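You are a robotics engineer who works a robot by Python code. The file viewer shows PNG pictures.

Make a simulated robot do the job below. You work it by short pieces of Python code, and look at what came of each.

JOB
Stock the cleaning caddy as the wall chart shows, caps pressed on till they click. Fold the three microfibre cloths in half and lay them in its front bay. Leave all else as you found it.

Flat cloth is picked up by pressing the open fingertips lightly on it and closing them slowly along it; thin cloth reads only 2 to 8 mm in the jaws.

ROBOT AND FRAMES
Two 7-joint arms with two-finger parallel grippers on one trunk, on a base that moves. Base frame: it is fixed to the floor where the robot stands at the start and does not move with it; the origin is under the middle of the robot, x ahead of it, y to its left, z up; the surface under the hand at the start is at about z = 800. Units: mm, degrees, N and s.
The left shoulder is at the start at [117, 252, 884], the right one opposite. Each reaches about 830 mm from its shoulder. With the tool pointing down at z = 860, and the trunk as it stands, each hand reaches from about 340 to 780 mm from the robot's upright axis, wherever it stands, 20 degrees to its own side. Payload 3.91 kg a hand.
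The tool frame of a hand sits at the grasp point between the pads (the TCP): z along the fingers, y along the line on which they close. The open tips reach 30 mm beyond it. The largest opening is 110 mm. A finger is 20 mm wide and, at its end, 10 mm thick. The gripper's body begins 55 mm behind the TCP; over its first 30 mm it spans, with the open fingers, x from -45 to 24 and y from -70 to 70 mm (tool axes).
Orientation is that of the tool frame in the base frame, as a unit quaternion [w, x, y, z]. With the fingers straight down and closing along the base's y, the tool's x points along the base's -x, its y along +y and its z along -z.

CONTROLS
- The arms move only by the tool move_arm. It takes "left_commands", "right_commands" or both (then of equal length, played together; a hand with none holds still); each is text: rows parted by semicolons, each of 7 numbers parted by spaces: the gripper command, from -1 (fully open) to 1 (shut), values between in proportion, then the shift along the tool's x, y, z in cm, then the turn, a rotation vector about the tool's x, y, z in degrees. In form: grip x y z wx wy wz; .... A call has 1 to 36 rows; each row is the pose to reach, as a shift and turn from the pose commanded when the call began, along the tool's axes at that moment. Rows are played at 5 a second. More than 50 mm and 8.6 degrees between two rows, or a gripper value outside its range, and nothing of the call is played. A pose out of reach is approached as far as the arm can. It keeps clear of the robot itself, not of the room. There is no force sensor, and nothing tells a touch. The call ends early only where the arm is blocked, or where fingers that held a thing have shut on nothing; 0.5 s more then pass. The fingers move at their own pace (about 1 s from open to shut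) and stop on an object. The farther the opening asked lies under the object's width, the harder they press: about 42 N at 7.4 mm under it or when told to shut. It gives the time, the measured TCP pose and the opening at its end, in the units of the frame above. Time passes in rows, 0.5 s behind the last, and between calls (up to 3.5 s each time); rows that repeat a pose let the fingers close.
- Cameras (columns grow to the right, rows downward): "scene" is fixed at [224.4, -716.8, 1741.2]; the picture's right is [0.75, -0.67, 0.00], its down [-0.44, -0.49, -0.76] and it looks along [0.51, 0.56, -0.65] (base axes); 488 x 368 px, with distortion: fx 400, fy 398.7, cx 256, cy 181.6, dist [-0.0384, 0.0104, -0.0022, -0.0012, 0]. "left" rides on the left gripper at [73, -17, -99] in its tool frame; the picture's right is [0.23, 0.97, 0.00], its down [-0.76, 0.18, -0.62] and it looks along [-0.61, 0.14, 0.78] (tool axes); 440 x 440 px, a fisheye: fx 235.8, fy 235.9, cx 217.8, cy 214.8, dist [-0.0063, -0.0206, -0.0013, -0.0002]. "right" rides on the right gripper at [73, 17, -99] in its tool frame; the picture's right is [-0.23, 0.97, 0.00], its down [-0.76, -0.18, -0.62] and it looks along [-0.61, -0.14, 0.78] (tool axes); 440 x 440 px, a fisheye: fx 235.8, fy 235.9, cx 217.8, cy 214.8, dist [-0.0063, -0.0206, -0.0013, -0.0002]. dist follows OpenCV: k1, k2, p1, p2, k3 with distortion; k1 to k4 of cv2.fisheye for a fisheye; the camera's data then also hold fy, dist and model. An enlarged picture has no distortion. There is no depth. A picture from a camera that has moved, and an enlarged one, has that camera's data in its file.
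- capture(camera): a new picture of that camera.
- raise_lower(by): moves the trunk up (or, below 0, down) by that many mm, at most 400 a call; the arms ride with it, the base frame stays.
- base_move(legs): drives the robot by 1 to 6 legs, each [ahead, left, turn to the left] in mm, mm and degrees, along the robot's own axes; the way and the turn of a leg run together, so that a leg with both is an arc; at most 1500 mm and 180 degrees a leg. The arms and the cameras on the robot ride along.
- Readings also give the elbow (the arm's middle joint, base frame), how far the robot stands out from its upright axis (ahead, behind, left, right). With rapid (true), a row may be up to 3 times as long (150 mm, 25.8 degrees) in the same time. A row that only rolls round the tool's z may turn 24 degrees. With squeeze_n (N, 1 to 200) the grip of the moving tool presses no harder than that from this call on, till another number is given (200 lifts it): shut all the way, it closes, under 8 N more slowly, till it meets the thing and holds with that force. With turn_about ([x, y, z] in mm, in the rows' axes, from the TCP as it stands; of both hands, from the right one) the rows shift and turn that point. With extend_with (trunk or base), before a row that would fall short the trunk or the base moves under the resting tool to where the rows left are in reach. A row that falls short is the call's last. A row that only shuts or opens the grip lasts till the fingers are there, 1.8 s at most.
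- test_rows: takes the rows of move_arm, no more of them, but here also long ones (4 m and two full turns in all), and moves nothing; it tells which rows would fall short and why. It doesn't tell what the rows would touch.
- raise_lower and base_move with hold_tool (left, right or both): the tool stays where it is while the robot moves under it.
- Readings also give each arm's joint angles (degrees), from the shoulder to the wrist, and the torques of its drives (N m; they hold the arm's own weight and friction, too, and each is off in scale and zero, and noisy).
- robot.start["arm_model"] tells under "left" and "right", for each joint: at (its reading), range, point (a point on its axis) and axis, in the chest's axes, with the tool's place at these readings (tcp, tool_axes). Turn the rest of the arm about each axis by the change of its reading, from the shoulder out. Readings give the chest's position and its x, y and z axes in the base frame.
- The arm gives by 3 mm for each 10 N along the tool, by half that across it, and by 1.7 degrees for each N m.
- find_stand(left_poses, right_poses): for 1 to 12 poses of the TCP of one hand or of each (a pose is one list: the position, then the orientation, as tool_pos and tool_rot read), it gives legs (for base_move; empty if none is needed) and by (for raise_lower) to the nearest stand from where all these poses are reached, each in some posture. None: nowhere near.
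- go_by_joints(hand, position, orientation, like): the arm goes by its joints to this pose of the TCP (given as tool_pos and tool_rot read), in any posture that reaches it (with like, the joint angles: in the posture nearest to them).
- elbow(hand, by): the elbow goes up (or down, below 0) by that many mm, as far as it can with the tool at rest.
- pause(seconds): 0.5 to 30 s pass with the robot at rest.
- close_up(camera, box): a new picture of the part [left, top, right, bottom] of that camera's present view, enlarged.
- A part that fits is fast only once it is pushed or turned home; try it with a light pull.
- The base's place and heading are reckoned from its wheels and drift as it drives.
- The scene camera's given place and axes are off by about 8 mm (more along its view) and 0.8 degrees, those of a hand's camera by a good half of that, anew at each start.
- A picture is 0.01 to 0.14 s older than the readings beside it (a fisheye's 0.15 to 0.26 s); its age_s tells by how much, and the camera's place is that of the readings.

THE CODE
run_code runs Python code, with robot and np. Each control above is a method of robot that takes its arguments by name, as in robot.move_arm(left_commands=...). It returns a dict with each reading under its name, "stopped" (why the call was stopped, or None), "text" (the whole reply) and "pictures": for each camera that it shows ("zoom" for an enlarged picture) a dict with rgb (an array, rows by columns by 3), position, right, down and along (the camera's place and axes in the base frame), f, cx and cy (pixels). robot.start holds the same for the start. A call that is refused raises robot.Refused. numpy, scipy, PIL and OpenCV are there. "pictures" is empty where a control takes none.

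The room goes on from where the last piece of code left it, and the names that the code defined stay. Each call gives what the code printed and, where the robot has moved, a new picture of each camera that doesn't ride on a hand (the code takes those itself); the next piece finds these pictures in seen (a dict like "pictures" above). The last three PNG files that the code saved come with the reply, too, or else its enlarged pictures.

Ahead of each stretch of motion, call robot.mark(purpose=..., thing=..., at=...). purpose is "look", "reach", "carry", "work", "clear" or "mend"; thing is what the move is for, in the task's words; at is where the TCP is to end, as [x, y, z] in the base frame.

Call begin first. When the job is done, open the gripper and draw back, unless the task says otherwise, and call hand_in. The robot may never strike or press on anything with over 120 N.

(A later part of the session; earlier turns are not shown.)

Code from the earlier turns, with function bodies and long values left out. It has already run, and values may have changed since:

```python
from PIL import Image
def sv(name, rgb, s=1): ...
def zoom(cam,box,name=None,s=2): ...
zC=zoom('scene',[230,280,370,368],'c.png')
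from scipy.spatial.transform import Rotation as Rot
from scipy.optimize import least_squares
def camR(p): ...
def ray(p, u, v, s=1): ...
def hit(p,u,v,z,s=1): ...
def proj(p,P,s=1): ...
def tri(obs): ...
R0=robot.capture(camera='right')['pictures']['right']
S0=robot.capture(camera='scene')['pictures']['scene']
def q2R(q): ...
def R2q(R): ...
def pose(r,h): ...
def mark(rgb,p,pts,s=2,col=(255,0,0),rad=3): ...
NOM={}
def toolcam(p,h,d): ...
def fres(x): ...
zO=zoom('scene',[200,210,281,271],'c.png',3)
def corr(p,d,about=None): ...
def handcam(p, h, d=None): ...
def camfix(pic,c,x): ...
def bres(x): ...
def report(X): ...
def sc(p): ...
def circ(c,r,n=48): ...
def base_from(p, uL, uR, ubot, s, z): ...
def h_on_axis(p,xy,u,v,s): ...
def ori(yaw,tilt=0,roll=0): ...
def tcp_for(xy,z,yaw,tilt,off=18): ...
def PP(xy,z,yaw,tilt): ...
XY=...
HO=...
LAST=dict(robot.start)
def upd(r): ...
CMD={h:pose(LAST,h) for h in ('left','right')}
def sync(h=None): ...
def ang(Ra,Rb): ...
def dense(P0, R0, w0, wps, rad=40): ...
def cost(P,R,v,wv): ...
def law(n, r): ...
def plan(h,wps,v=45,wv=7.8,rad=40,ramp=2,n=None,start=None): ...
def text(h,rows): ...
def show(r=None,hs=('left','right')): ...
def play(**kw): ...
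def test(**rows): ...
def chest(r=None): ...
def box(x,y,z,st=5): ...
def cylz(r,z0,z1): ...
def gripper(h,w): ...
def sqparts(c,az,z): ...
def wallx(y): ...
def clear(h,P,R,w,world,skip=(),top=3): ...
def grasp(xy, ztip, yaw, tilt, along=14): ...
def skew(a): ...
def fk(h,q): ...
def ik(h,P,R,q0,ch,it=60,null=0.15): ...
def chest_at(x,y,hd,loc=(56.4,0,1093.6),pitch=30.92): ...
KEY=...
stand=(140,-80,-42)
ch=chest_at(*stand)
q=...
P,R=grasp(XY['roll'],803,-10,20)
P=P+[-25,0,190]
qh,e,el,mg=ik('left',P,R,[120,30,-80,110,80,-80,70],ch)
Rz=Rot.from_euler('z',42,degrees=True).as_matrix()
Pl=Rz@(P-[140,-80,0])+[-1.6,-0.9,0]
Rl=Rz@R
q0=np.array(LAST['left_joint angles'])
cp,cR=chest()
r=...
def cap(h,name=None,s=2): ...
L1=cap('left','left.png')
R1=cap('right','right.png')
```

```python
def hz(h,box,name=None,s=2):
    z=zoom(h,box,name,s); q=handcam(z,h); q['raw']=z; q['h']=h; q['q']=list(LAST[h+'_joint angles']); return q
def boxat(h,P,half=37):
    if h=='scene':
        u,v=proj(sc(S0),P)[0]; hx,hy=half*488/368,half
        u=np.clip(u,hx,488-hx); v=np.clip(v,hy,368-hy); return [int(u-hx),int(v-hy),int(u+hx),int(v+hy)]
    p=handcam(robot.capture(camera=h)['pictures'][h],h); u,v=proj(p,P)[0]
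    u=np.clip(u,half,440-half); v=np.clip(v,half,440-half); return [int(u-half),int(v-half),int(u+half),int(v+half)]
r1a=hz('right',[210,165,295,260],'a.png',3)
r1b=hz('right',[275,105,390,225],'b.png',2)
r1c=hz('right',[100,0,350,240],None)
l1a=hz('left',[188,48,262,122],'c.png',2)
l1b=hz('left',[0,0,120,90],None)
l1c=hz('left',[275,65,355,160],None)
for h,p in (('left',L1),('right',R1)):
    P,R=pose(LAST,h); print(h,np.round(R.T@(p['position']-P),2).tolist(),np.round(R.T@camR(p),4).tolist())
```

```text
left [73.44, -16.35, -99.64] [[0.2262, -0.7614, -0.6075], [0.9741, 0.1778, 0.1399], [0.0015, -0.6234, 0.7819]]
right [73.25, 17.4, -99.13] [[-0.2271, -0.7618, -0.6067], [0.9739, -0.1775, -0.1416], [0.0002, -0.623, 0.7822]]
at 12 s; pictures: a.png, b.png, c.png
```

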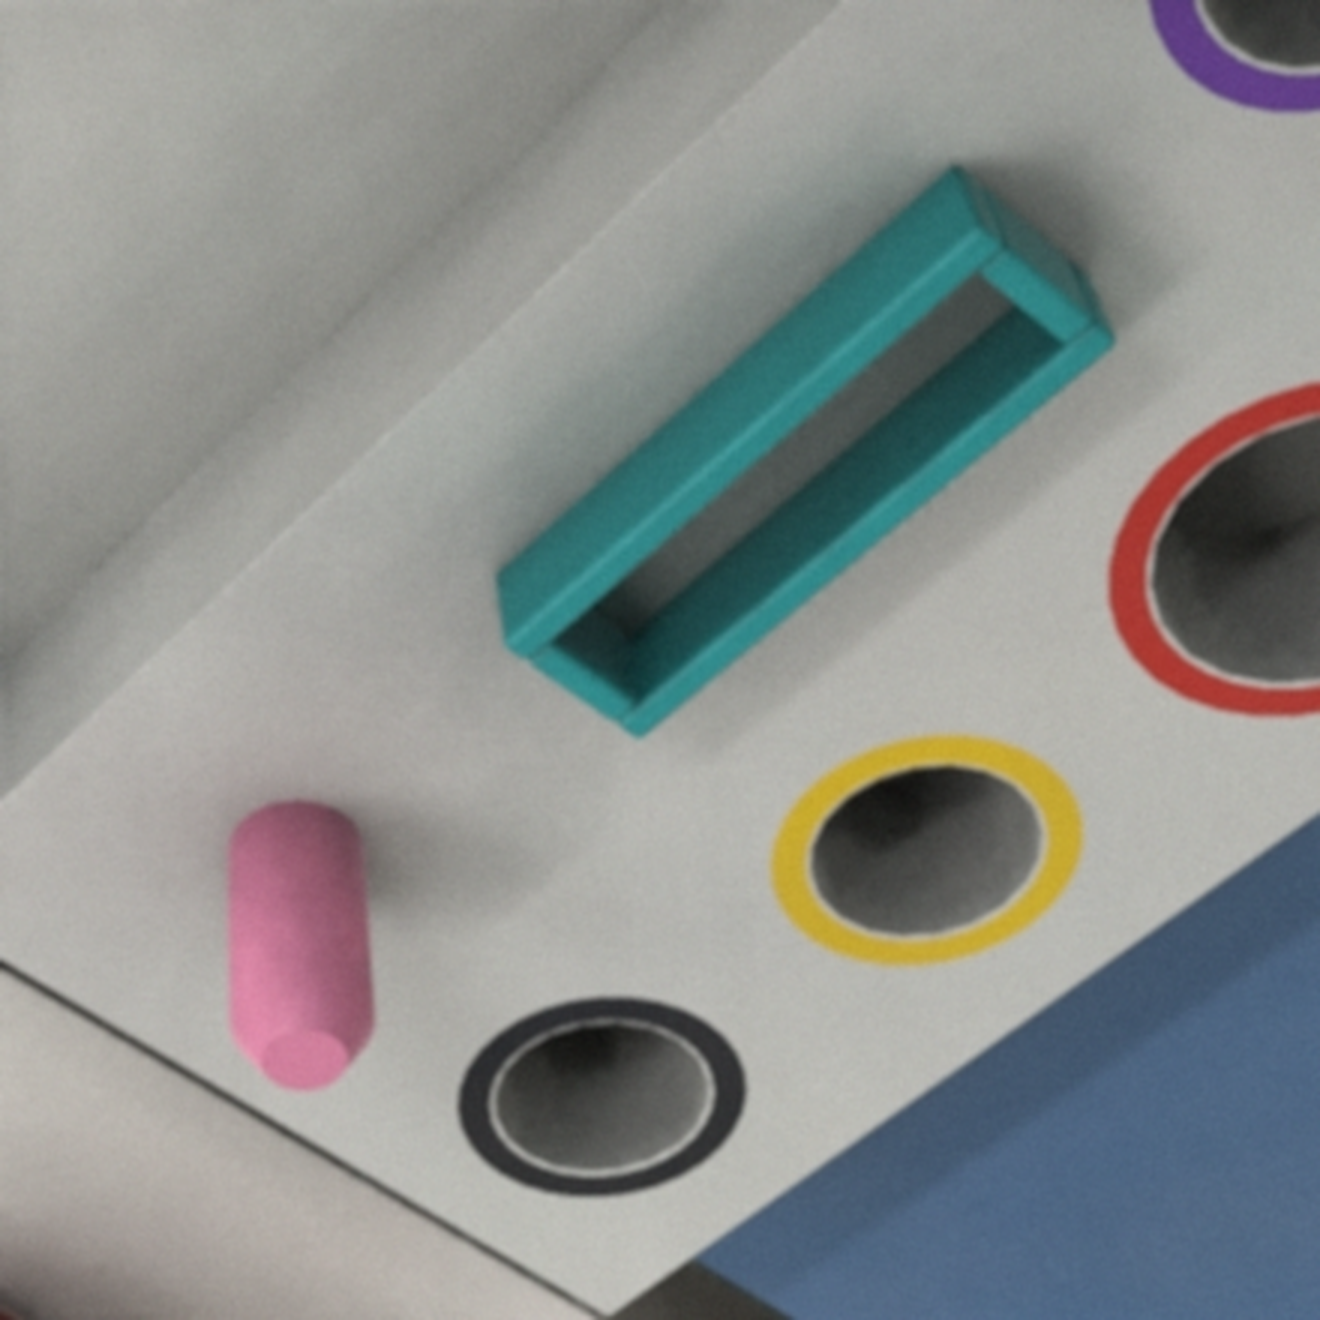

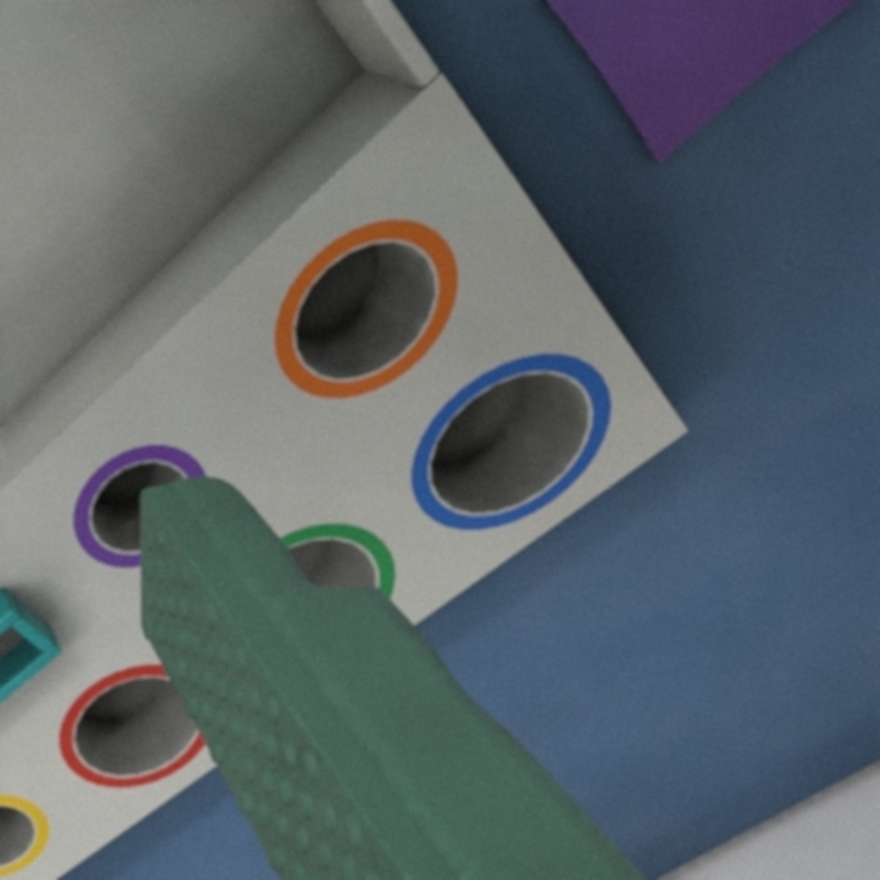

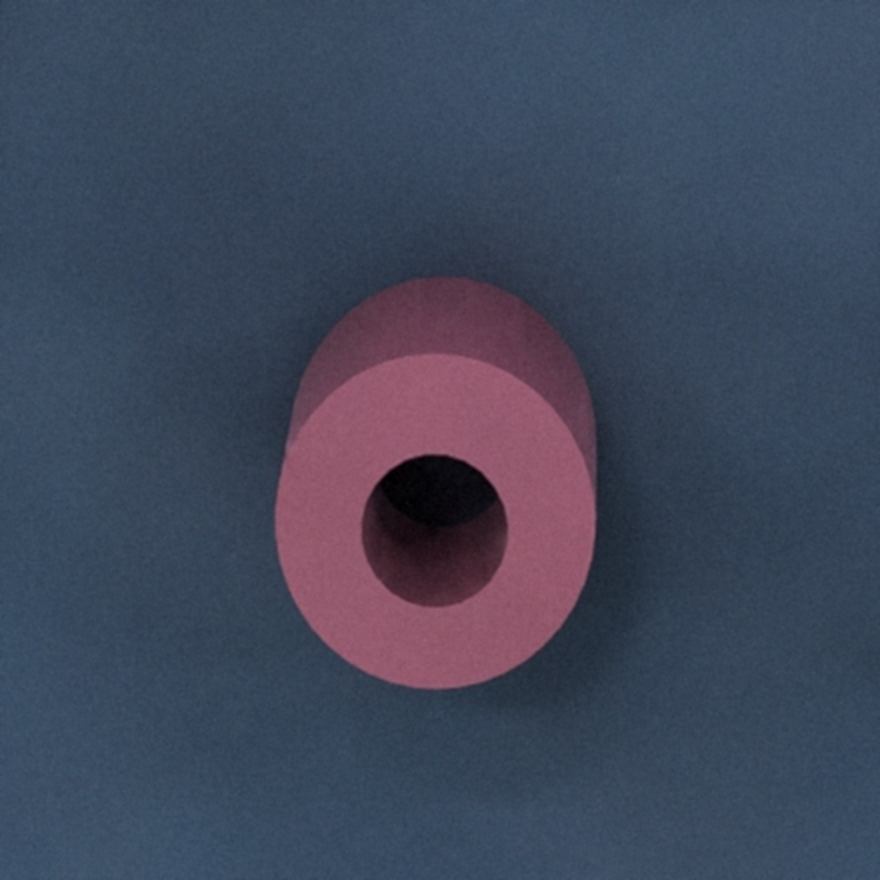

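```python
from scipy.ndimage import map_coordinates, gaussian_filter, gaussian_filter1d
def samp(p,Q):
    if 'sm' not in p: p['sm']=np.stack([gaussian_filter(p['rgb'][...,k].astype(float),0.7) for k in range(3)],-1)
    uv=proj(p,Q.reshape(-1,3)); H,Wd=p['rgb'].shape[:2]
    ok=(uv[:,0]>1)&(uv[:,0]<Wd-2)&(uv[:,1]>1)&(uv[:,1]<H-2)
    c=np.stack([map_coordinates(p['sm'][...,k],[uv[:,1],uv[:,0]],order=1,mode='nearest') for k in range(3)],-1)
    return c.reshape(*Q.shape[:-1],3),ok.reshape(Q.shape[:-1])
def chroma(c): return c.max(-1)-c.min(-1)
def edge_along(p,P,Nn,win,feat=None,sign=0,step=0.1,smooth=2.0):
    t=np.arange(-win-1,win+1+1e-9,step); Q=P[:,None,:]+t[None,:,None]*Nn[:,None,:]
    c,ok=samp(p,Q)
    if feat is None: g=np.linalg.norm(gaussian_filter1d(c,smooth,axis=1,order=1),axis=-1)
    else:
        g=gaussian_filter1d(feat(c),smooth,axis=1,order=1); g=g*sign if sign else np.abs(g)
    g=g/step; g2=g.copy(); g2[:,np.abs(t)>win]=-1e9; i=g2.argmax(1); k=np.arange(len(P))
    a,b,cc=g[k,i-1],g[k,i],g[k,i+1]; den=a-2*b+cc; off=np.where(den<-1e-9,0.5*(a-cc)/np.where(den<-1e-9,den,-1),0).clip(-1,1)
    good=ok.all(1)&(b>=a)&(b>=cc)
    return t[i]+off*step,b,good
def fitcirc(p,c,r,feat=None,sign=0,wins=(4,2,1),arc=(0,360),fixr=False,n=72,minstr=5,rscale=0.15):
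    c=np.array(c,float); a=np.radians(np.linspace(arc[0],arc[1],n,endpoint=False)); Nn=np.stack([np.cos(a),np.sin(a),0*a],1)
    for win in wins:
        t,s_,good=edge_along(p,c+r*Nn,Nn,win,feat,sign); good&=s_>minstr
        E=(c+(r+t)[:,None]*Nn)[good]
        if len(E)<6: return None
        f=lambda x:np.hypot(E[:,0]-x[0],E[:,1]-x[1])-(r if fixr else x[2])
        x=np.r_[c[:2],r]
        for fs in (win/2,rscale): x=least_squares(f,x,loss='cauchy',f_scale=fs).x
        res=f(x); c[:2]=x[:2]; r=r if fixr else x[2]
    inl=np.abs(res)<3*rscale
    return dict(c=c,r=r,n=int(inl.sum()),rms=float(np.sqrt(np.mean(res[inl]**2))) if inl.any() else 9,E=E[inl])
def pr(n,f):
    print(n,None if f is None else '%.2f %.2f %.2f r %.2f n %d rms %.2f'%(*f['c'],f['r'],f['n'],f['rms']))
RING=dict(blue=24.3,green=24.3,red=24.3,yellow=19.3,black=19.3,orange=21.2,purple=18.4)
lum=lambda c:c.mean(-1)
mn=lambda c:c.min(-1)
def ring(p,n,c,z=835.,**k): return fitcirc(p,[c[0],c[1],z],RING[n],feat=mn,sign=1,**k)
for n,p,uv,s_ in [('yellow',r1a,(927,850),3),('black',r1a,(602,1096),3),('orange',r1b,(367,308),2),('blue',r1b,(511,441),2),('purple',r1b,(141,505),2),('red',r1b,(139,726),2)]:
    pr('R '+n,ring(p,n,hit(p,*uv,835,s_),wins=(2,1)))
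for n in ('blue','green','red','yellow','orange','purple'):
    pr('S '+n,ring(sc(zC),n,HO[n],wins=(2,1)))
L1c=handcam(L1,'left')
for n,uv in [('blue',(153,93)),('green',(86,109)),('orange',(142,18)),('red',(34,128))]: pr('L '+n,ring(l1b,n,hit(L1c,*uv,835,2),wins=(2,1)))
c=hit(l1a,435,528,822,2); pr('roll top',fitcirc(l1a,c,22,wins=(2,1))); pr('roll hole',fitcirc(l1a,c,10,wins=(2,1)))
pr('roll foot',fitcirc(l1a,np.r_[c[:2],800],22,wins=(3,1),arc=(110,250)))
pr('S roll',fitcirc(sc(zO),[707.4,-178.2,822],22,wins=(2,1)));pr('S roll',fitcirc(sc(zO),[707.4,-178.2,822],10,wins=(2,1)))
pb=fitcirc(r1a,hit(r1a,296,852,835,3),9,wins=(2,1),arc=(70,220)); pr('peg foot',pb)
print('peg top',h_on_axis(r1a,pb['c'][:2],304,1059,3),h_on_axis(r1a,pb['c'][:2],302,1018,3))
a=hit(r1a,956,166,835,3); b=hit(r1a,497,577,835,3); print('slot foot',a,b, h_on_axis(r1a,a[:2],994,236,3),h_on_axis(r1a,b[:2],506,640,3))
for zz in (847,850): print(zz,[hit(r1a,*uv,zz,3) for uv in [(982,274),(1063,341),(634,706),(550,644)]])
R1c=handcam(R1,'right')
print('caddy',[hit(R1c,*uv,835,2) for uv in [(490,11),(222,351),(398,452),(675,192),(759,313)]])
```

```text
R yellow 617.34 -539.89 835.00 r 18.80 n 72 rms 0.09
R black 612.03 -596.02 835.00 r 18.72 n 72 rms 0.11
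R orange 573.84 -362.07 835.00 r 20.95 n 72 rms 0.08
R blue 634.13 -361.28 835.00 r 23.94 n 72 rms 0.11
R purple 567.62 -428.87 835.00 r 17.90 n 50 rms 0.07
R red 622.69 -480.75 835.00 r 23.59 n 53 rms 0.13
S blue 630.15 -361.18 835.00 r 24.06 n 72 rms 0.11
S green 625.38 -420.96 835.00 r 24.07 n 72 rms 0.09
S red 620.54 -480.83 835.00 r 24.05 n 72 rms 0.08
S yellow 615.71 -540.74 835.00 r 19.07 n 54 rms 0.08
S orange 569.69 -362.23 835.00 r 21.05 n 72 rms 0.09
S purple 564.35 -429.07 835.00 r 18.10 n 72 rms 0.09
L blue 634.67 -369.84 835.00 r 24.24 n 72 rms 0.11
L green 629.04 -430.40 835.00 r 24.29 n 72 rms 0.14
L orange 576.50 -366.73 835.00 r 19.42 n 22 rms 0.22
L red 623.44 -491.24 835.00 r 24.37 n 71 rms 0.18
roll top 714.73 -185.68 822.00 r 22.09 n 70 rms 0.08
roll hole 714.73 -185.66 822.00 r 10.08 n 72 rms 0.04
roll foot 714.80 -185.80 800.00 r 21.90 n 72 rms 0.05
S roll 707.43 -177.79 822.00 r 22.02 n 71 rms 0.09
S roll 707.45 -177.80 822.00 r 10.05 n 72 rms 0.05
peg foot 553.35 -584.00 835.00 r 8.44 n 72 rms 0.07
peg top (np.float64(71.0), 0.2) (np.float64(64.3), 0.2)
slot foot [ 553.9 -468.   835. ] [ 547.6 -537.   835. ] (np.float64(50.3), 0.8) (np.float64(47.1), 0.0)
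847 [array([ 558.3, -472.1,  847. ]), array([ 570.8, -473.2,  847. ]), array([ 565.5, -536. ,  847. ]), array([ 552. , -534.6,  847. ])]
850 [array([ 556.5, -471.2,  850. ]), array([ 569. , -472.2,  850. ]), array([ 563.6, -534.4,  850. ]), array([ 550.3, -532.9,  850. ])]
caddy [array([ 381. , -308.8,  835. ]), array([ 353.7, -601.2,  835. ]), array([ 514.5, -608.3,  835. ]), array([ 542.1, -323.6,  835. ]), array([ 667.8, -332.8,  835. ])]
at 12 s; pictures: none, as the robot has not moved
```

```python
Pg,Rg=grasp((714,-185),803,-10,20)
rowsL=plan('left',[(Pg+[-6,0,45],Rg,68)])
Pp,Rp=np.array([420,-705,1005.]),ori(10,38)
rowsR=plan('right',[(Pp,Rp,110)])
print(len(rowsL),len(rowsR))
rowsL=plan('left',[(Pg+[-6,0,45],Rg,68)],n=len(rowsR))
print(test(left=rowsL,right=rowsR))
print(ik('right',Pp,Rp,LAST['right_joint angles'],chest()))
```

```text
6 11
right hand would fall short: row 9, 10, 11 (row 9: joint 7 at its end (1 is at the shoulder); short by 30.0 mm and 7.0 degrees; another posture of the arm reaches the last pose; with extend_with the robot looks for a place from which the rows are in reach)
(array([ 105.8,   51.5,  -55. ,   89.2,  -88.3,   76.6, -172. ]), np.float64(92.70476010247074), array([  28.1, -648.2, 1041.7]), np.float64(0.0))
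at 12 s; pictures: scene
```

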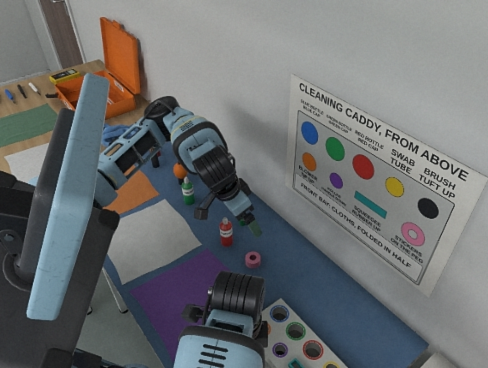

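```python
def campose(h,P,R,p):
    t,Rm=NOM[h]; q=dict(p); q['position']=P+R@t; q['right'],q['down'],q['along']=(R@Rm).T; return handcam(q,h)
for P,y,tl,ro in [((420,-720,1005),-10,30,0),((400,-735,1000),-20,30,0),((400,-735,1000),-20,35,15),((400,-735,1000),-20,35,-15),((380,-700,1000),-15,25,15)]:
    P=np.array(P,float); R=ori(y,tl,ro); q,e,el,mg=ik('right',P,R,LAST['right_joint angles'],chest(),null=0.02)
    c=campose('right',P,R,R0)
    print(P,y,tl,ro,q,'e%.0f'%e,el,'cam',c['position'],[proj(c,[*HO[n],835],2)[0].round().tolist() for n in ('black','peg','slot','yellow','blue')])
```

```text
[ 420. -720. 1005.] -10 30 0 [ 126.5   52.6  -83.6   89.9  -89.5   71.1 -172. ] e8 [  28.5 -649.9 1109.6] cam [ 312.6 -681.  1049.7] [[646.0, 269.0], [654.0, 214.0], [755.0, 202.0], [713.0, 258.0], [860.0, 242.0]]
[ 400. -735. 1000.] -20 30 0 [ 128.3   55.5  -86.7   92.9  -93.5   70.3 -163.7] e0 [  11.1 -649.2 1113.3] cam [ 301.  -677.9 1044.7] [[706.0, 256.0], [708.0, 202.0], [803.0, 182.0], [769.0, 240.0], [905.0, 212.0]]
[ 400. -735. 1000.] -20 35 15 [ 112.4   56.6  -66.    87.7  -84.    70.6 -172. ] e21 [   3.4 -649.5 1065.6] cam [ 288.1 -700.1 1036.2] [[608.0, 223.0], [611.0, 173.0], [702.0, 144.0], [668.0, 201.0], [803.0, 159.0]]
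[ 400. -735. 1000.] -20 35 -15 [ 132.6   55.4  -94.2  102.3 -112.1   70.1 -146.3] e0 [  10.4 -647.9 1125.2] cam [ 310.4 -655.9 1027.8] [[798.0, 255.0], [804.0, 200.0], [903.0, 198.0], [865.0, 250.0], [993.0, 257.0]]
[ 380. -700. 1000.] -15 25 15 [ 114.4   55.8  -66.4   90.1  -81.2   82.2 -172. ] e16 [   8.8 -650.1 1072.2] cam [ 273.2 -677.1 1056. ] [[567.0, 318.0], [565.0, 270.0], [655.0, 236.0], [625.0, 293.0], [763.0, 239.0]]
at 12 s; pictures: none, as the robot has not moved
```

```python
Pp,Rp=np.array([385,-680,1000.]),ori(-20,32)
q,e,el,mg=ik('right',Pp,Rp,LAST['right_joint angles'],chest(),null=0.02); c=campose('right',Pp,Rp,R0)
print(q,e,c['position'],[proj(c,[*HO[n],835],2)[0].round().tolist() for n in ('black','peg','slot','yellow','blue')])
rowsR=plan('right',[(Pp,Rp,0)]); rowsL=plan('left',[(Pg+[-6,0,45],Rg,68)],n=len(rowsR))
print(len(rowsR),test(left=rowsL,right=rowsR))
```

```text
[ 129.1   59.9  -87.   107.5  -97.3   69.6 -152.6] 1.1901359689054275e-13 [ 284.6 -622.4 1040.7] [[644.0, 277.0], [639.0, 230.0], [744.0, 203.0], [711.0, 259.0], [868.0, 223.0]]
8 every row is in reach
at 12 s; pictures: scene
```

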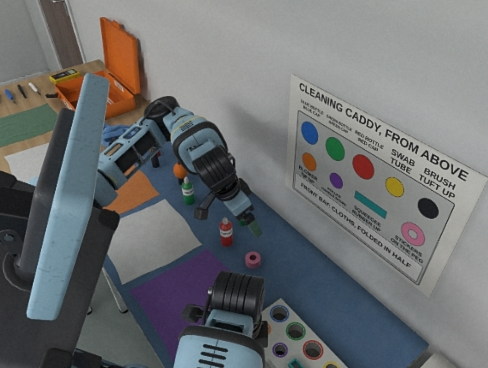

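```python
Pp,Rp=np.array([388,-668,1000.]),ori(-13,33)
rowsR=plan('right',[(Pp,Rp,110)]); rowsL=plan('left',[(Pg+[-6,0,45],Rg,68)],n=len(rowsR))
t=test(left=rowsL,right=rowsR); print(t)
if t.startswith('every'):
    robot.mark(purpose='reach',thing='sticker roll',at=[float(v) for v in Pg])
    r=play(left=rowsL,right=rowsR)
    L2=cap('left','left.png'); R2=cap('right','right.png')
    l2=hz('left',boxat('left',[714,-185,815],45),'a.png')
    c=np.array([714,-185,822.]); f=fitcirc(l2,c,22,wins=(4,2,1)); pr('roll top',f); pr('hole',fitcirc(l2,f['c'],10,wins=(2,1)))
    pr('foot',fitcirc(l2,np.r_[f['c'][:2],800],22,wins=(3,1),arc=(110,250)))
```

```text
every row is in reach
left P [ 703.1 -183.9  879.6] err [ 0.5  0.1 -0. ] angerr 0.13 w 67.0 elbow [694.1, 128.1, 1099.1] q [126.8, 59.7, -102.2, 123.5, 68.7, -85.0, 98.0]
right P [ 388.  -668.   999.7] err [ 0.   0.  -0.3] angerr 0.31 w 110.0 elbow [-17.9, -645.9, 1113.0] q [129.0, 60.5, -87.5, 108.2, -94.3, 66.8, -159.2]
roll top 714.97 -183.75 822.00 r 19.85 n 22 rms 0.23
hole 714.58 -183.34 822.00 r 10.35 n 35 rms 0.23
foot 719.23 -184.37 800.00 r 25.12 n 31 rms 0.21
at 14 s; pictures: scene, left.png, right.png, a.png
```

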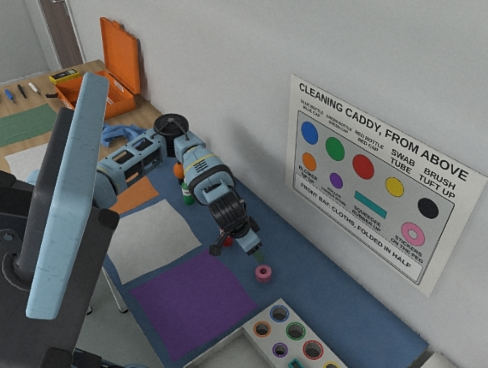

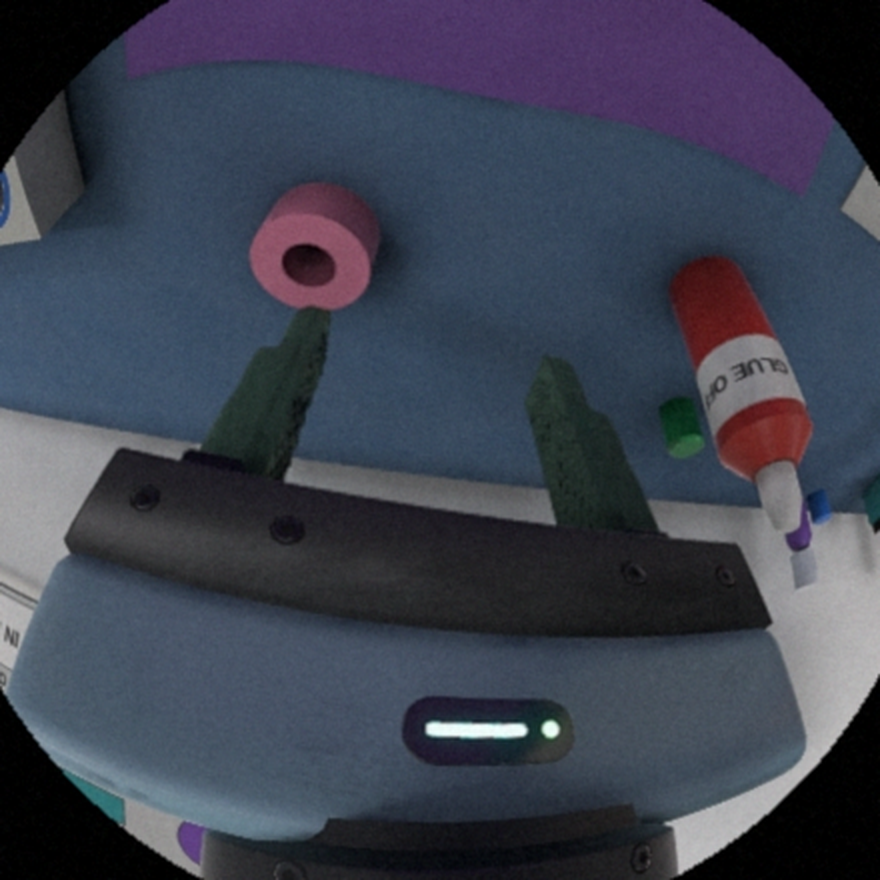

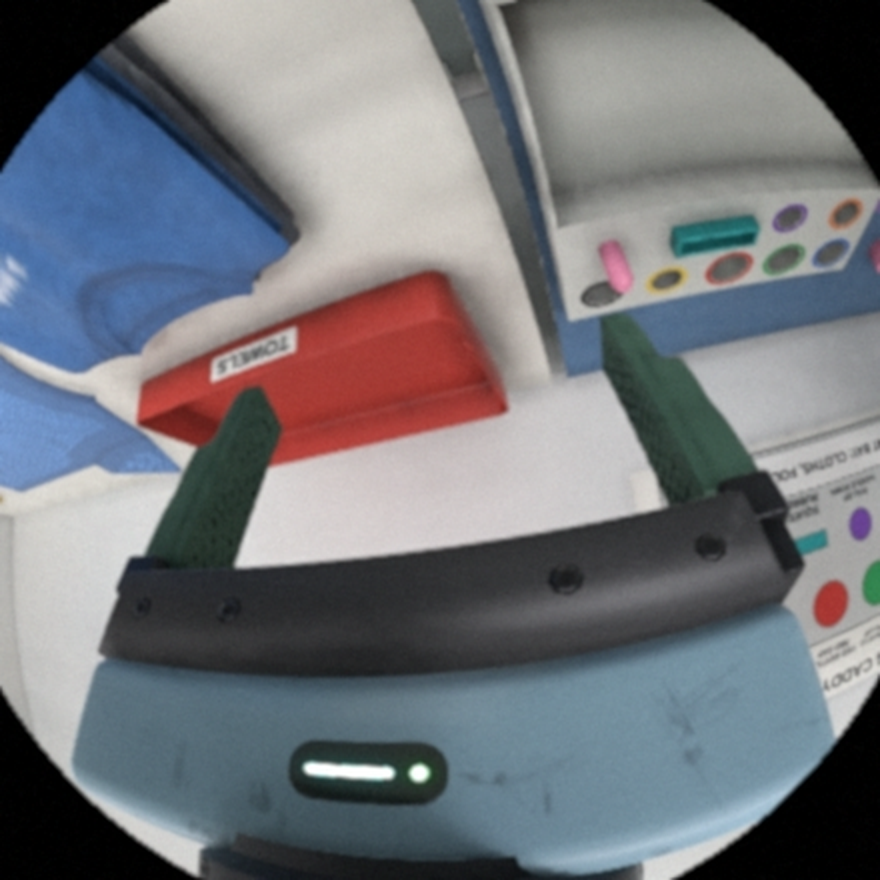

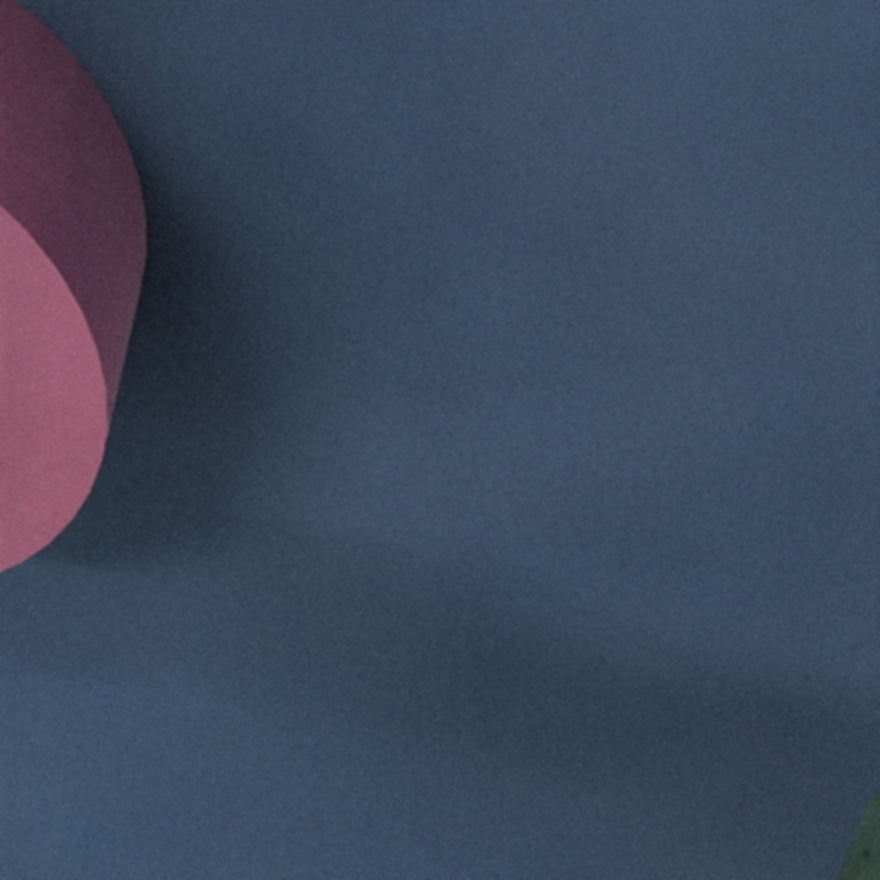

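```python
L2c=handcam(L2,'left'); c=hit(L2c,310,263,822,2); print(c)
l2=hz('left',boxat('left',c-[0,0,6],45),'a.png')
f=fitcirc(l2,c,22,wins=(4,2,1)); pr('roll top',f); pr('hole',fitcirc(l2,f['c'],10,wins=(2,1)))
pr('foot',fitcirc(l2,np.r_[f['c'][:2],800],22,wins=(3,1),arc=(110,250)))
z=sc(zoom('scene',[200,210,320,320],'b.png')); pr('S roll',fitcirc(z,f['c']+[-7,7,0],22,wins=(5,2,1)))
z=sc(zoom('scene',[230,280,370,368]))
for n in ('blue','green','red','yellow','orange','purple'): pr('S '+n,ring(z,n,HO[n],wins=(2,1)))
```

```text
[ 700.6 -232.   822. ]
roll top 702.22 -232.60 822.00 r 22.15 n 66 rms 0.12
hole 702.25 -232.58 822.00 r 10.13 n 72 rms 0.05
foot 702.39 -232.65 800.00 r 22.03 n 69 rms 0.06
S roll 696.25 -232.92 822.00 r 22.06 n 72 rms 0.17
S blue 630.15 -361.17 835.00 r 24.06 n 72 rms 0.11
S green 625.38 -420.96 835.00 r 24.07 n 72 rms 0.09
S red 620.54 -480.82 835.00 r 24.05 n 72 rms 0.08
S yellow 615.70 -540.74 835.00 r 19.07 n 54 rms 0.09
S orange 569.69 -362.24 835.00 r 21.06 n 72 rms 0.09
S purple 564.35 -429.07 835.00 r 18.10 n 72 rms 0.09
at 14 s; pictures: a.png, b.png
```

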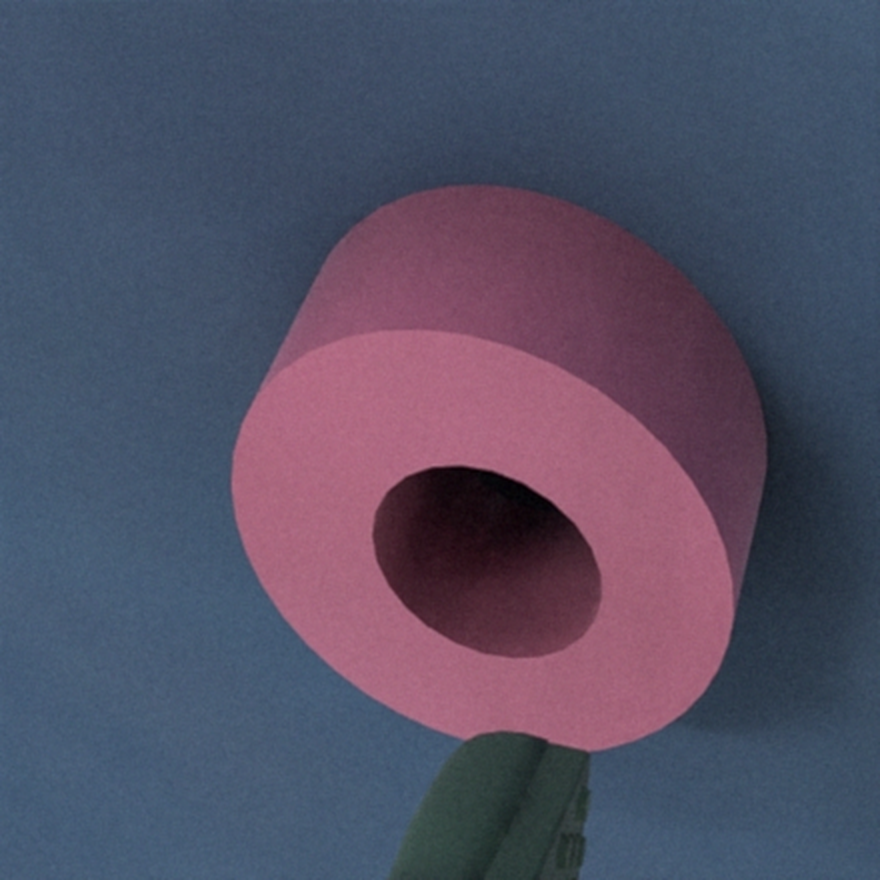

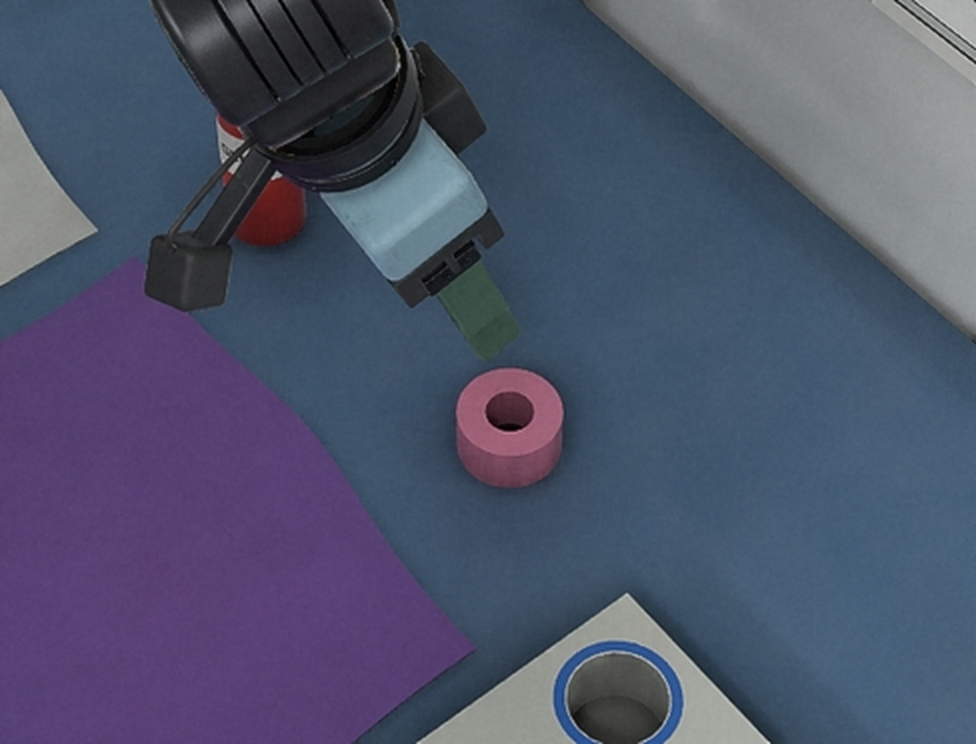

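```python
print('scene: pFL 641.6,-47.7  wFR 639.5,-23.7  pFR 619.8,-294.8  cFL 664.5,-332.4 redtip 700.9,-68.2 gcap 786.2,-42.5')
print('L1',hit(L1c,669,111,800.7,2),hit(L1c,701,121,800.7,2),hit(L1c,268,44,800.7,2),hit(L1c,200,131,835,2),hit(L1c,656,268,907,2),hit(L1c,621,294,827,2))
print('L2',hit(L2c,803,195,800.7,2),hit(L2c,842,209,800.7,2),hit(L2c,127,78,800.7,2),hit(L2c,41,238,835,2),hit(L2c,785,520,907,2),hit(L2c,684,442,827,2))
L2b=cap('left'); print(L2b['position'],L2['position'],L2b['age_s'],LAST['robot x, y, heading'],LAST['chest position'])
z=zoom('left',[0,0,440,440],'a.png')
Image.fromarray(mark(z['rgb'],handcam(z,'left'),[[641.6,-47.7,800.7],[639.5,-23.7,800.7],[619.8,-294.8,800.7],[664.5,-332.4,835],[700.9,-68.2,907],[786.2,-42.5,827],[696.25,-232.92,822]],2)).save('a.png')
```

```text
scene: pFL 641.6,-47.7  wFR 639.5,-23.7  pFR 619.8,-294.8  cFL 664.5,-332.4 redtip 700.9,-68.2 gcap 786.2,-42.5
L1 [648.4 -54.5 800.7] [647.8 -30.9 800.7] [ 624.3 -301.7  800.7] [ 669.8 -340.4  835. ] [704.1 -78.9 907. ] [789.9 -53.9 827. ]
L2 [648.3 -54.1 800.7] [645.3 -30.8 800.7] [ 623.8 -300.6  800.7] [ 668.3 -339.8  835. ] [696.9 -83.8 907. ] [785.  -55.8 827. ]
[ 598.8 -182.2  948.1] [ 598.8 -182.2  948.1] 0.16 [144.5, -80.2, -42.3] [185.3, -118.3, 1095.6]
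at 14 s; pictures: a.png
```

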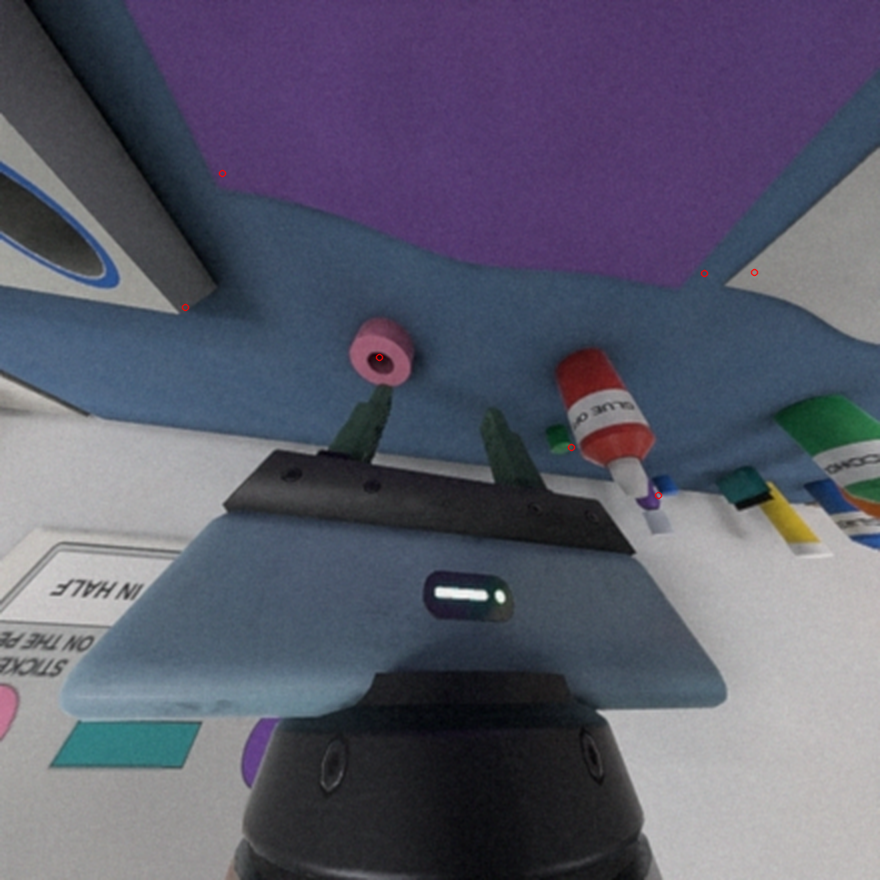

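```python
def rollnow():
    l2=hz('left',boxat('left',[702,-240,816],60),'a.png')
    p=handcam(cap('left'),'left'); m=(p['rgb'][...,0].astype(int)-p['rgb'][...,1]>25)&(p['rgb'][...,0].astype(int)>p['rgb'][...,2])&(p['rgb'][...,2]>60)
    m[:,300:]=False; m[250:]=False; ys,xs=np.nonzero(m); print('blob',xs.mean().round(1),ys.mean().round(1))
    c=hit(p,xs.mean(),ys.mean(),811); c[2]=822
    f=fitcirc(l2,c,22,wins=(5,2,1)); pr('roll top',f)
    z=sc(zoom('scene',[200,210,320,320],'b.png')); pr('S roll',fitcirc(z,f['c']+[-6,7,0],22,wins=(8,3,1)))
    return f
f=rollnow()
r=upd(robot.pause(seconds=1.0)); print(r['time_s'])
f=rollnow()
```

```text
blob 156.7 123.0
roll top 702.18 -232.61 822.00 r 22.14 n 65 rms 0.12
S roll 696.24 -232.91 822.00 r 22.06 n 72 rms 0.16
14.9
blob 146.1 124.1
roll top 701.58 -239.22 822.00 r 22.27 n 66 rms 0.14
S roll 696.24 -232.90 822.00 r 22.06 n 72 rms 0.16
at 15 s; pictures: scene, a.png, b.png
```

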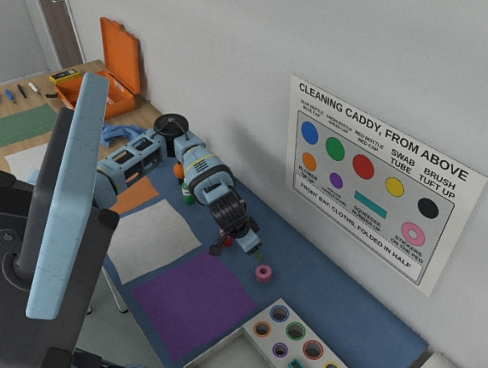

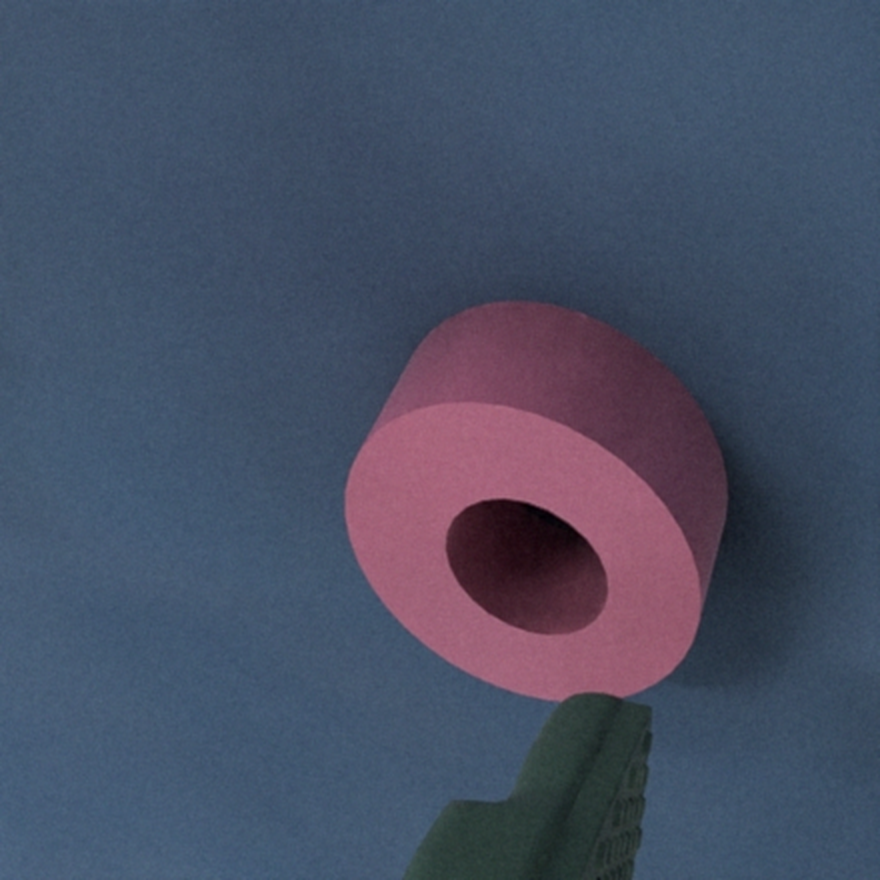

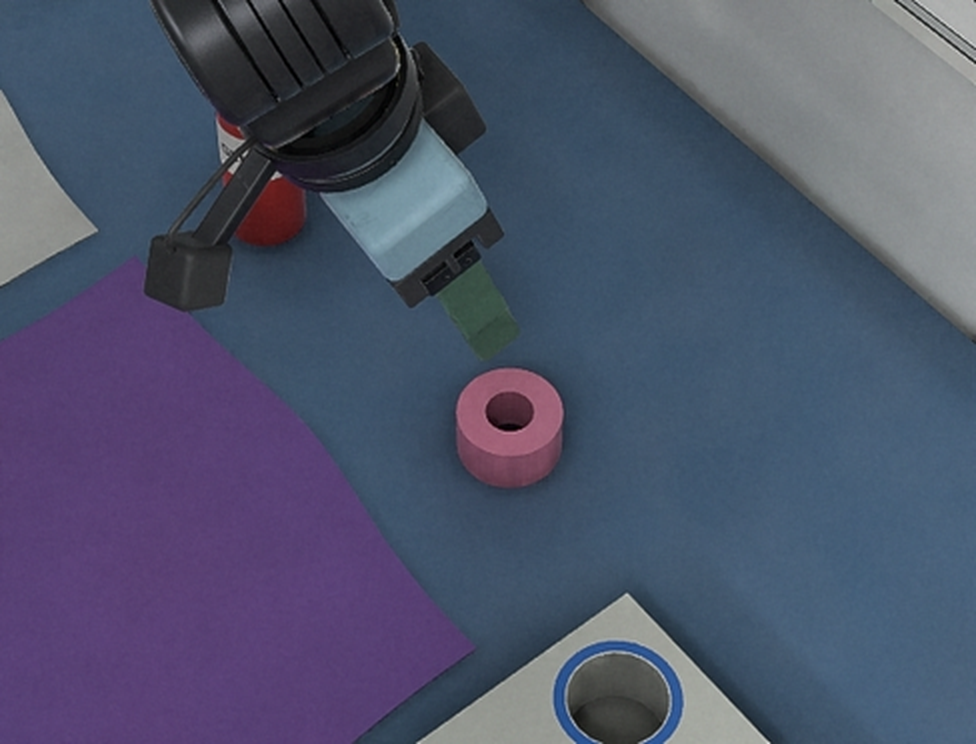

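```python
def lst(P): return [round(float(v),1) for v in P]
def grip(h,w,**kw):
    P,R=CMD[h]; return play(**{h:[(P,R,w)]},**kw)
def toolpose(p): return p['P'],p['R']
sync('left')
Pg,Rg=grasp((700.8,-238.8),805,-15,20)
robot.mark(purpose='reach',thing='sticker roll',at=lst(Pg))
r=play(left=plan('left',[(Pg+[0,0,42],Rg,68),(Pg,Rg,68)],v=28,rad=16))
l3=hz('left',boxat('left',[701,-239,816],55),'a.png')
f=fitcirc(l3,[701,-239,823],10,wins=(4,2,1)); pr('hole',f)
ft=fitcirc(l3,f['c'],22,wins=(2,1),arc=(100,240)); pr('top',ft)
d=l3['R'].T@(f['c']-l3['P']); print('in tool',d)
if f['n']>50 and abs(d[1])<5:
    r=grip('left',0)
    l4=hz('left',boxat('left',[701,-239,816],55),'b.png')
    f=fitcirc(l4,f['c'],10,wins=(3,2,1)); pr('hole',f); print('in tool',l4['R'].T@(f['c']-l4['P']))
    pr('top',fitcirc(l4,f['c'],22,wins=(2,1),arc=(100,240))); pr('foot',fitcirc(l4,f['c']-[0,0,22],22,wins=(2,1),arc=(100,240)))
```

```text
left P [ 694.5 -238.   837. ] err [-1.  -0.6  0.4] angerr 0.37 w 67.0 elbow [702.1, 71.1, 1083.0] q [122.8, 49.9, -104.7, 116.5, 64.6, -80.0, 98.5]
hole 697.72 -238.61 823.00 r 9.86 n 72 rms 0.07
top 697.28 -238.42 823.00 r 21.20 n 72 rms 0.04
in tool [ 2.   0.  14.1]
left P [ 694.9 -237.6  837.1] err [-0.6 -0.2  0.5] angerr 0.37 w 42.8 elbow [702.1, 71.9, 1083.0] q [122.8, 50.0, -104.6, 116.5, 64.6, -80.0, 98.4]
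hole 700.23 -238.76 823.00 r 10.07 n 72 rms 0.08
in tool [-0.1  0.1 14.9]
top 699.88 -238.62 823.00 r 21.76 n 62 rms 0.14
foot 700.21 -238.84 801.00 r 21.67 n 72 rms 0.04
at 18 s; pictures: scene, a.png, b.png
```

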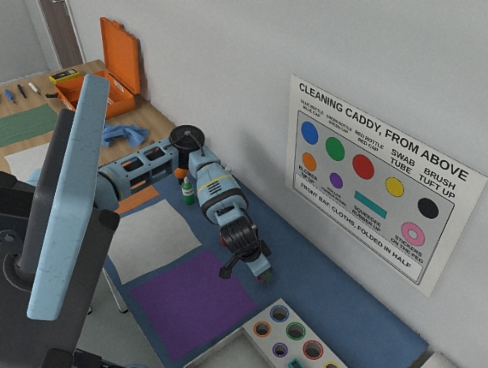

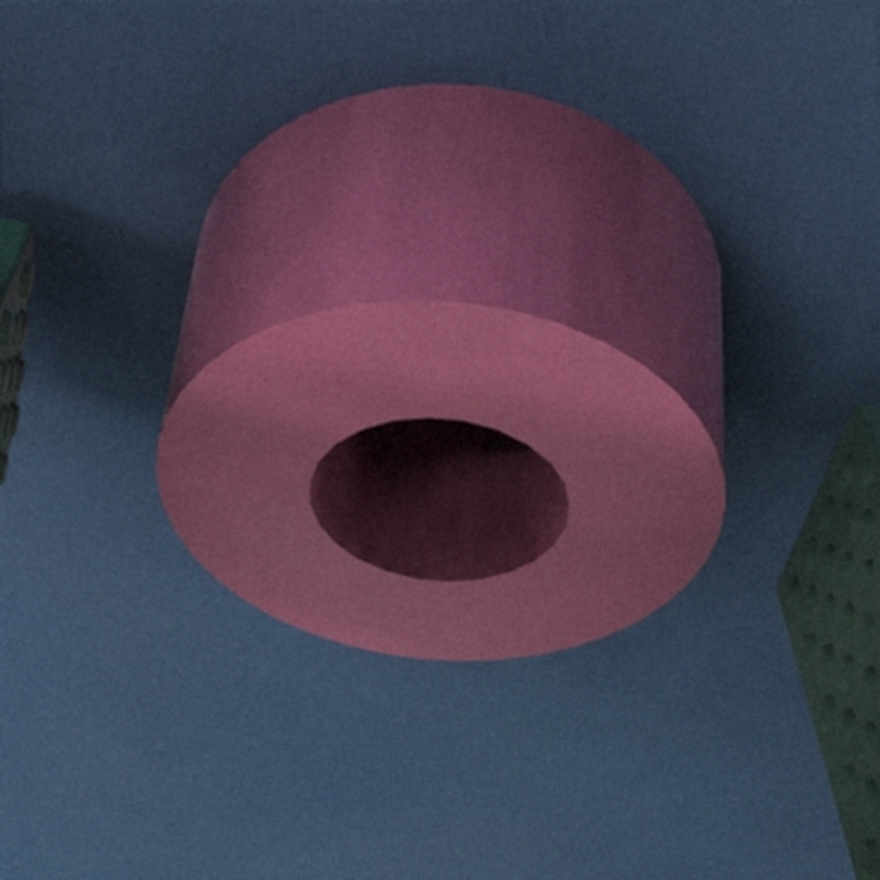

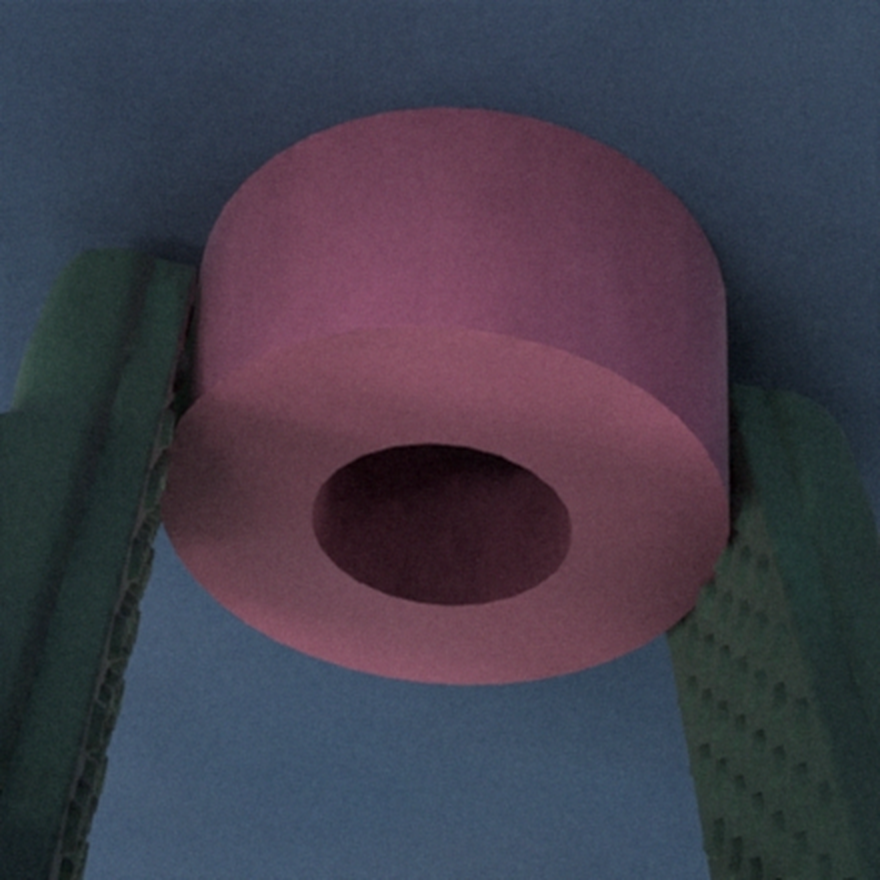

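```python
def law(n,r):
    k=np.arange(n)+0.5; v=np.minimum(1,k/max(r,1e-6))
    tail=[0.04,0.22,0.55,0.85] if n>=7 else ([0.06,0.35,0.8] if n>=4 else [0.15,0.8][:max(n-1,0)])
    for i,x in enumerate(tail): v[n-1-i]=min(v[n-1-i],x)
    return np.cumsum(v)/v.sum()
CAD=dict(blue=(0,0),green=(0,-60),red=(0,-120),yellow=(0,-180),black=(0,-237),orange=(-60,-6),purple=(-60,-73),peg=(-60,-231),slot=(-60,-148))
RING=dict(blue=24.03,green=24.03,red=24.03,yellow=19.03,black=19.03,orange=21.03,purple=18.03)
def cadT(x): return np.array(x[:3]),Rot.from_euler('z',x[3],degrees=True).as_matrix()@Rot.from_rotvec(np.radians([x[4],x[5],0])).as_matrix()
def cadpt(x,n,z=0):
    o,R=cadT(x); return o+R@np.array([*CAD[n],z])
XS=np.array([630.15,-361.18,835,-4.6,0,0]); XL=np.array([634.7,-369.8,836,-5.1,0,0])
def held(p,c,ax=(0,0,1)): return p['R'].T@(np.array(c)-p['P']), p['R'].T@np.array(ax,float)
HB,HA=held(l4,[700.22,-238.8,801.0]); print(HB,HA)
def tcp_put(B,R): return np.array(B)-R@HB
def upright(R):
    a=R@HA; ax=np.cross(a,[0,0,1]); s=np.linalg.norm(ax)
    return R if s<1e-9 else Rot.from_rotvec(ax/s*np.arcsin(s)).as_matrix()@R
sync('left'); P0_,R0_=CMD['left']
Rh=upright(ori(-68,20)); Ph=tcp_put(cadpt(XL,'peg',36+12),Rh)
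rows=plan('left',[(P0_+[0,0,85],None,0),(Ph+[0,0,12],Rh,0),(Ph,Rh,0)],rad=60)
t=test(left=rows); print(len(rows),t,Ph)
if t.startswith('every'):
    robot.mark(purpose='carry',thing='sticker roll',at=lst(Ph))
    r=play(left=rows)
    L5=cap('left','left.png'); R5=cap('right','right.png')
```

```text
[ 7.6  0.  35.6] [-0.3 -0.  -0.9]
14 every row is in reach [ 552.4 -589.7  920. ]
left P [ 552.2 -589.3  920.5] err [-0.2  0.4  0.5] angerr 0.50 w 42.8 elbow [553.9, -220.0, 1096.9] q [123.2, -8.5, -91.5, 49.5, 82.2, -72.9, 33.8]
at 21 s; pictures: scene, left.png, right.png
```

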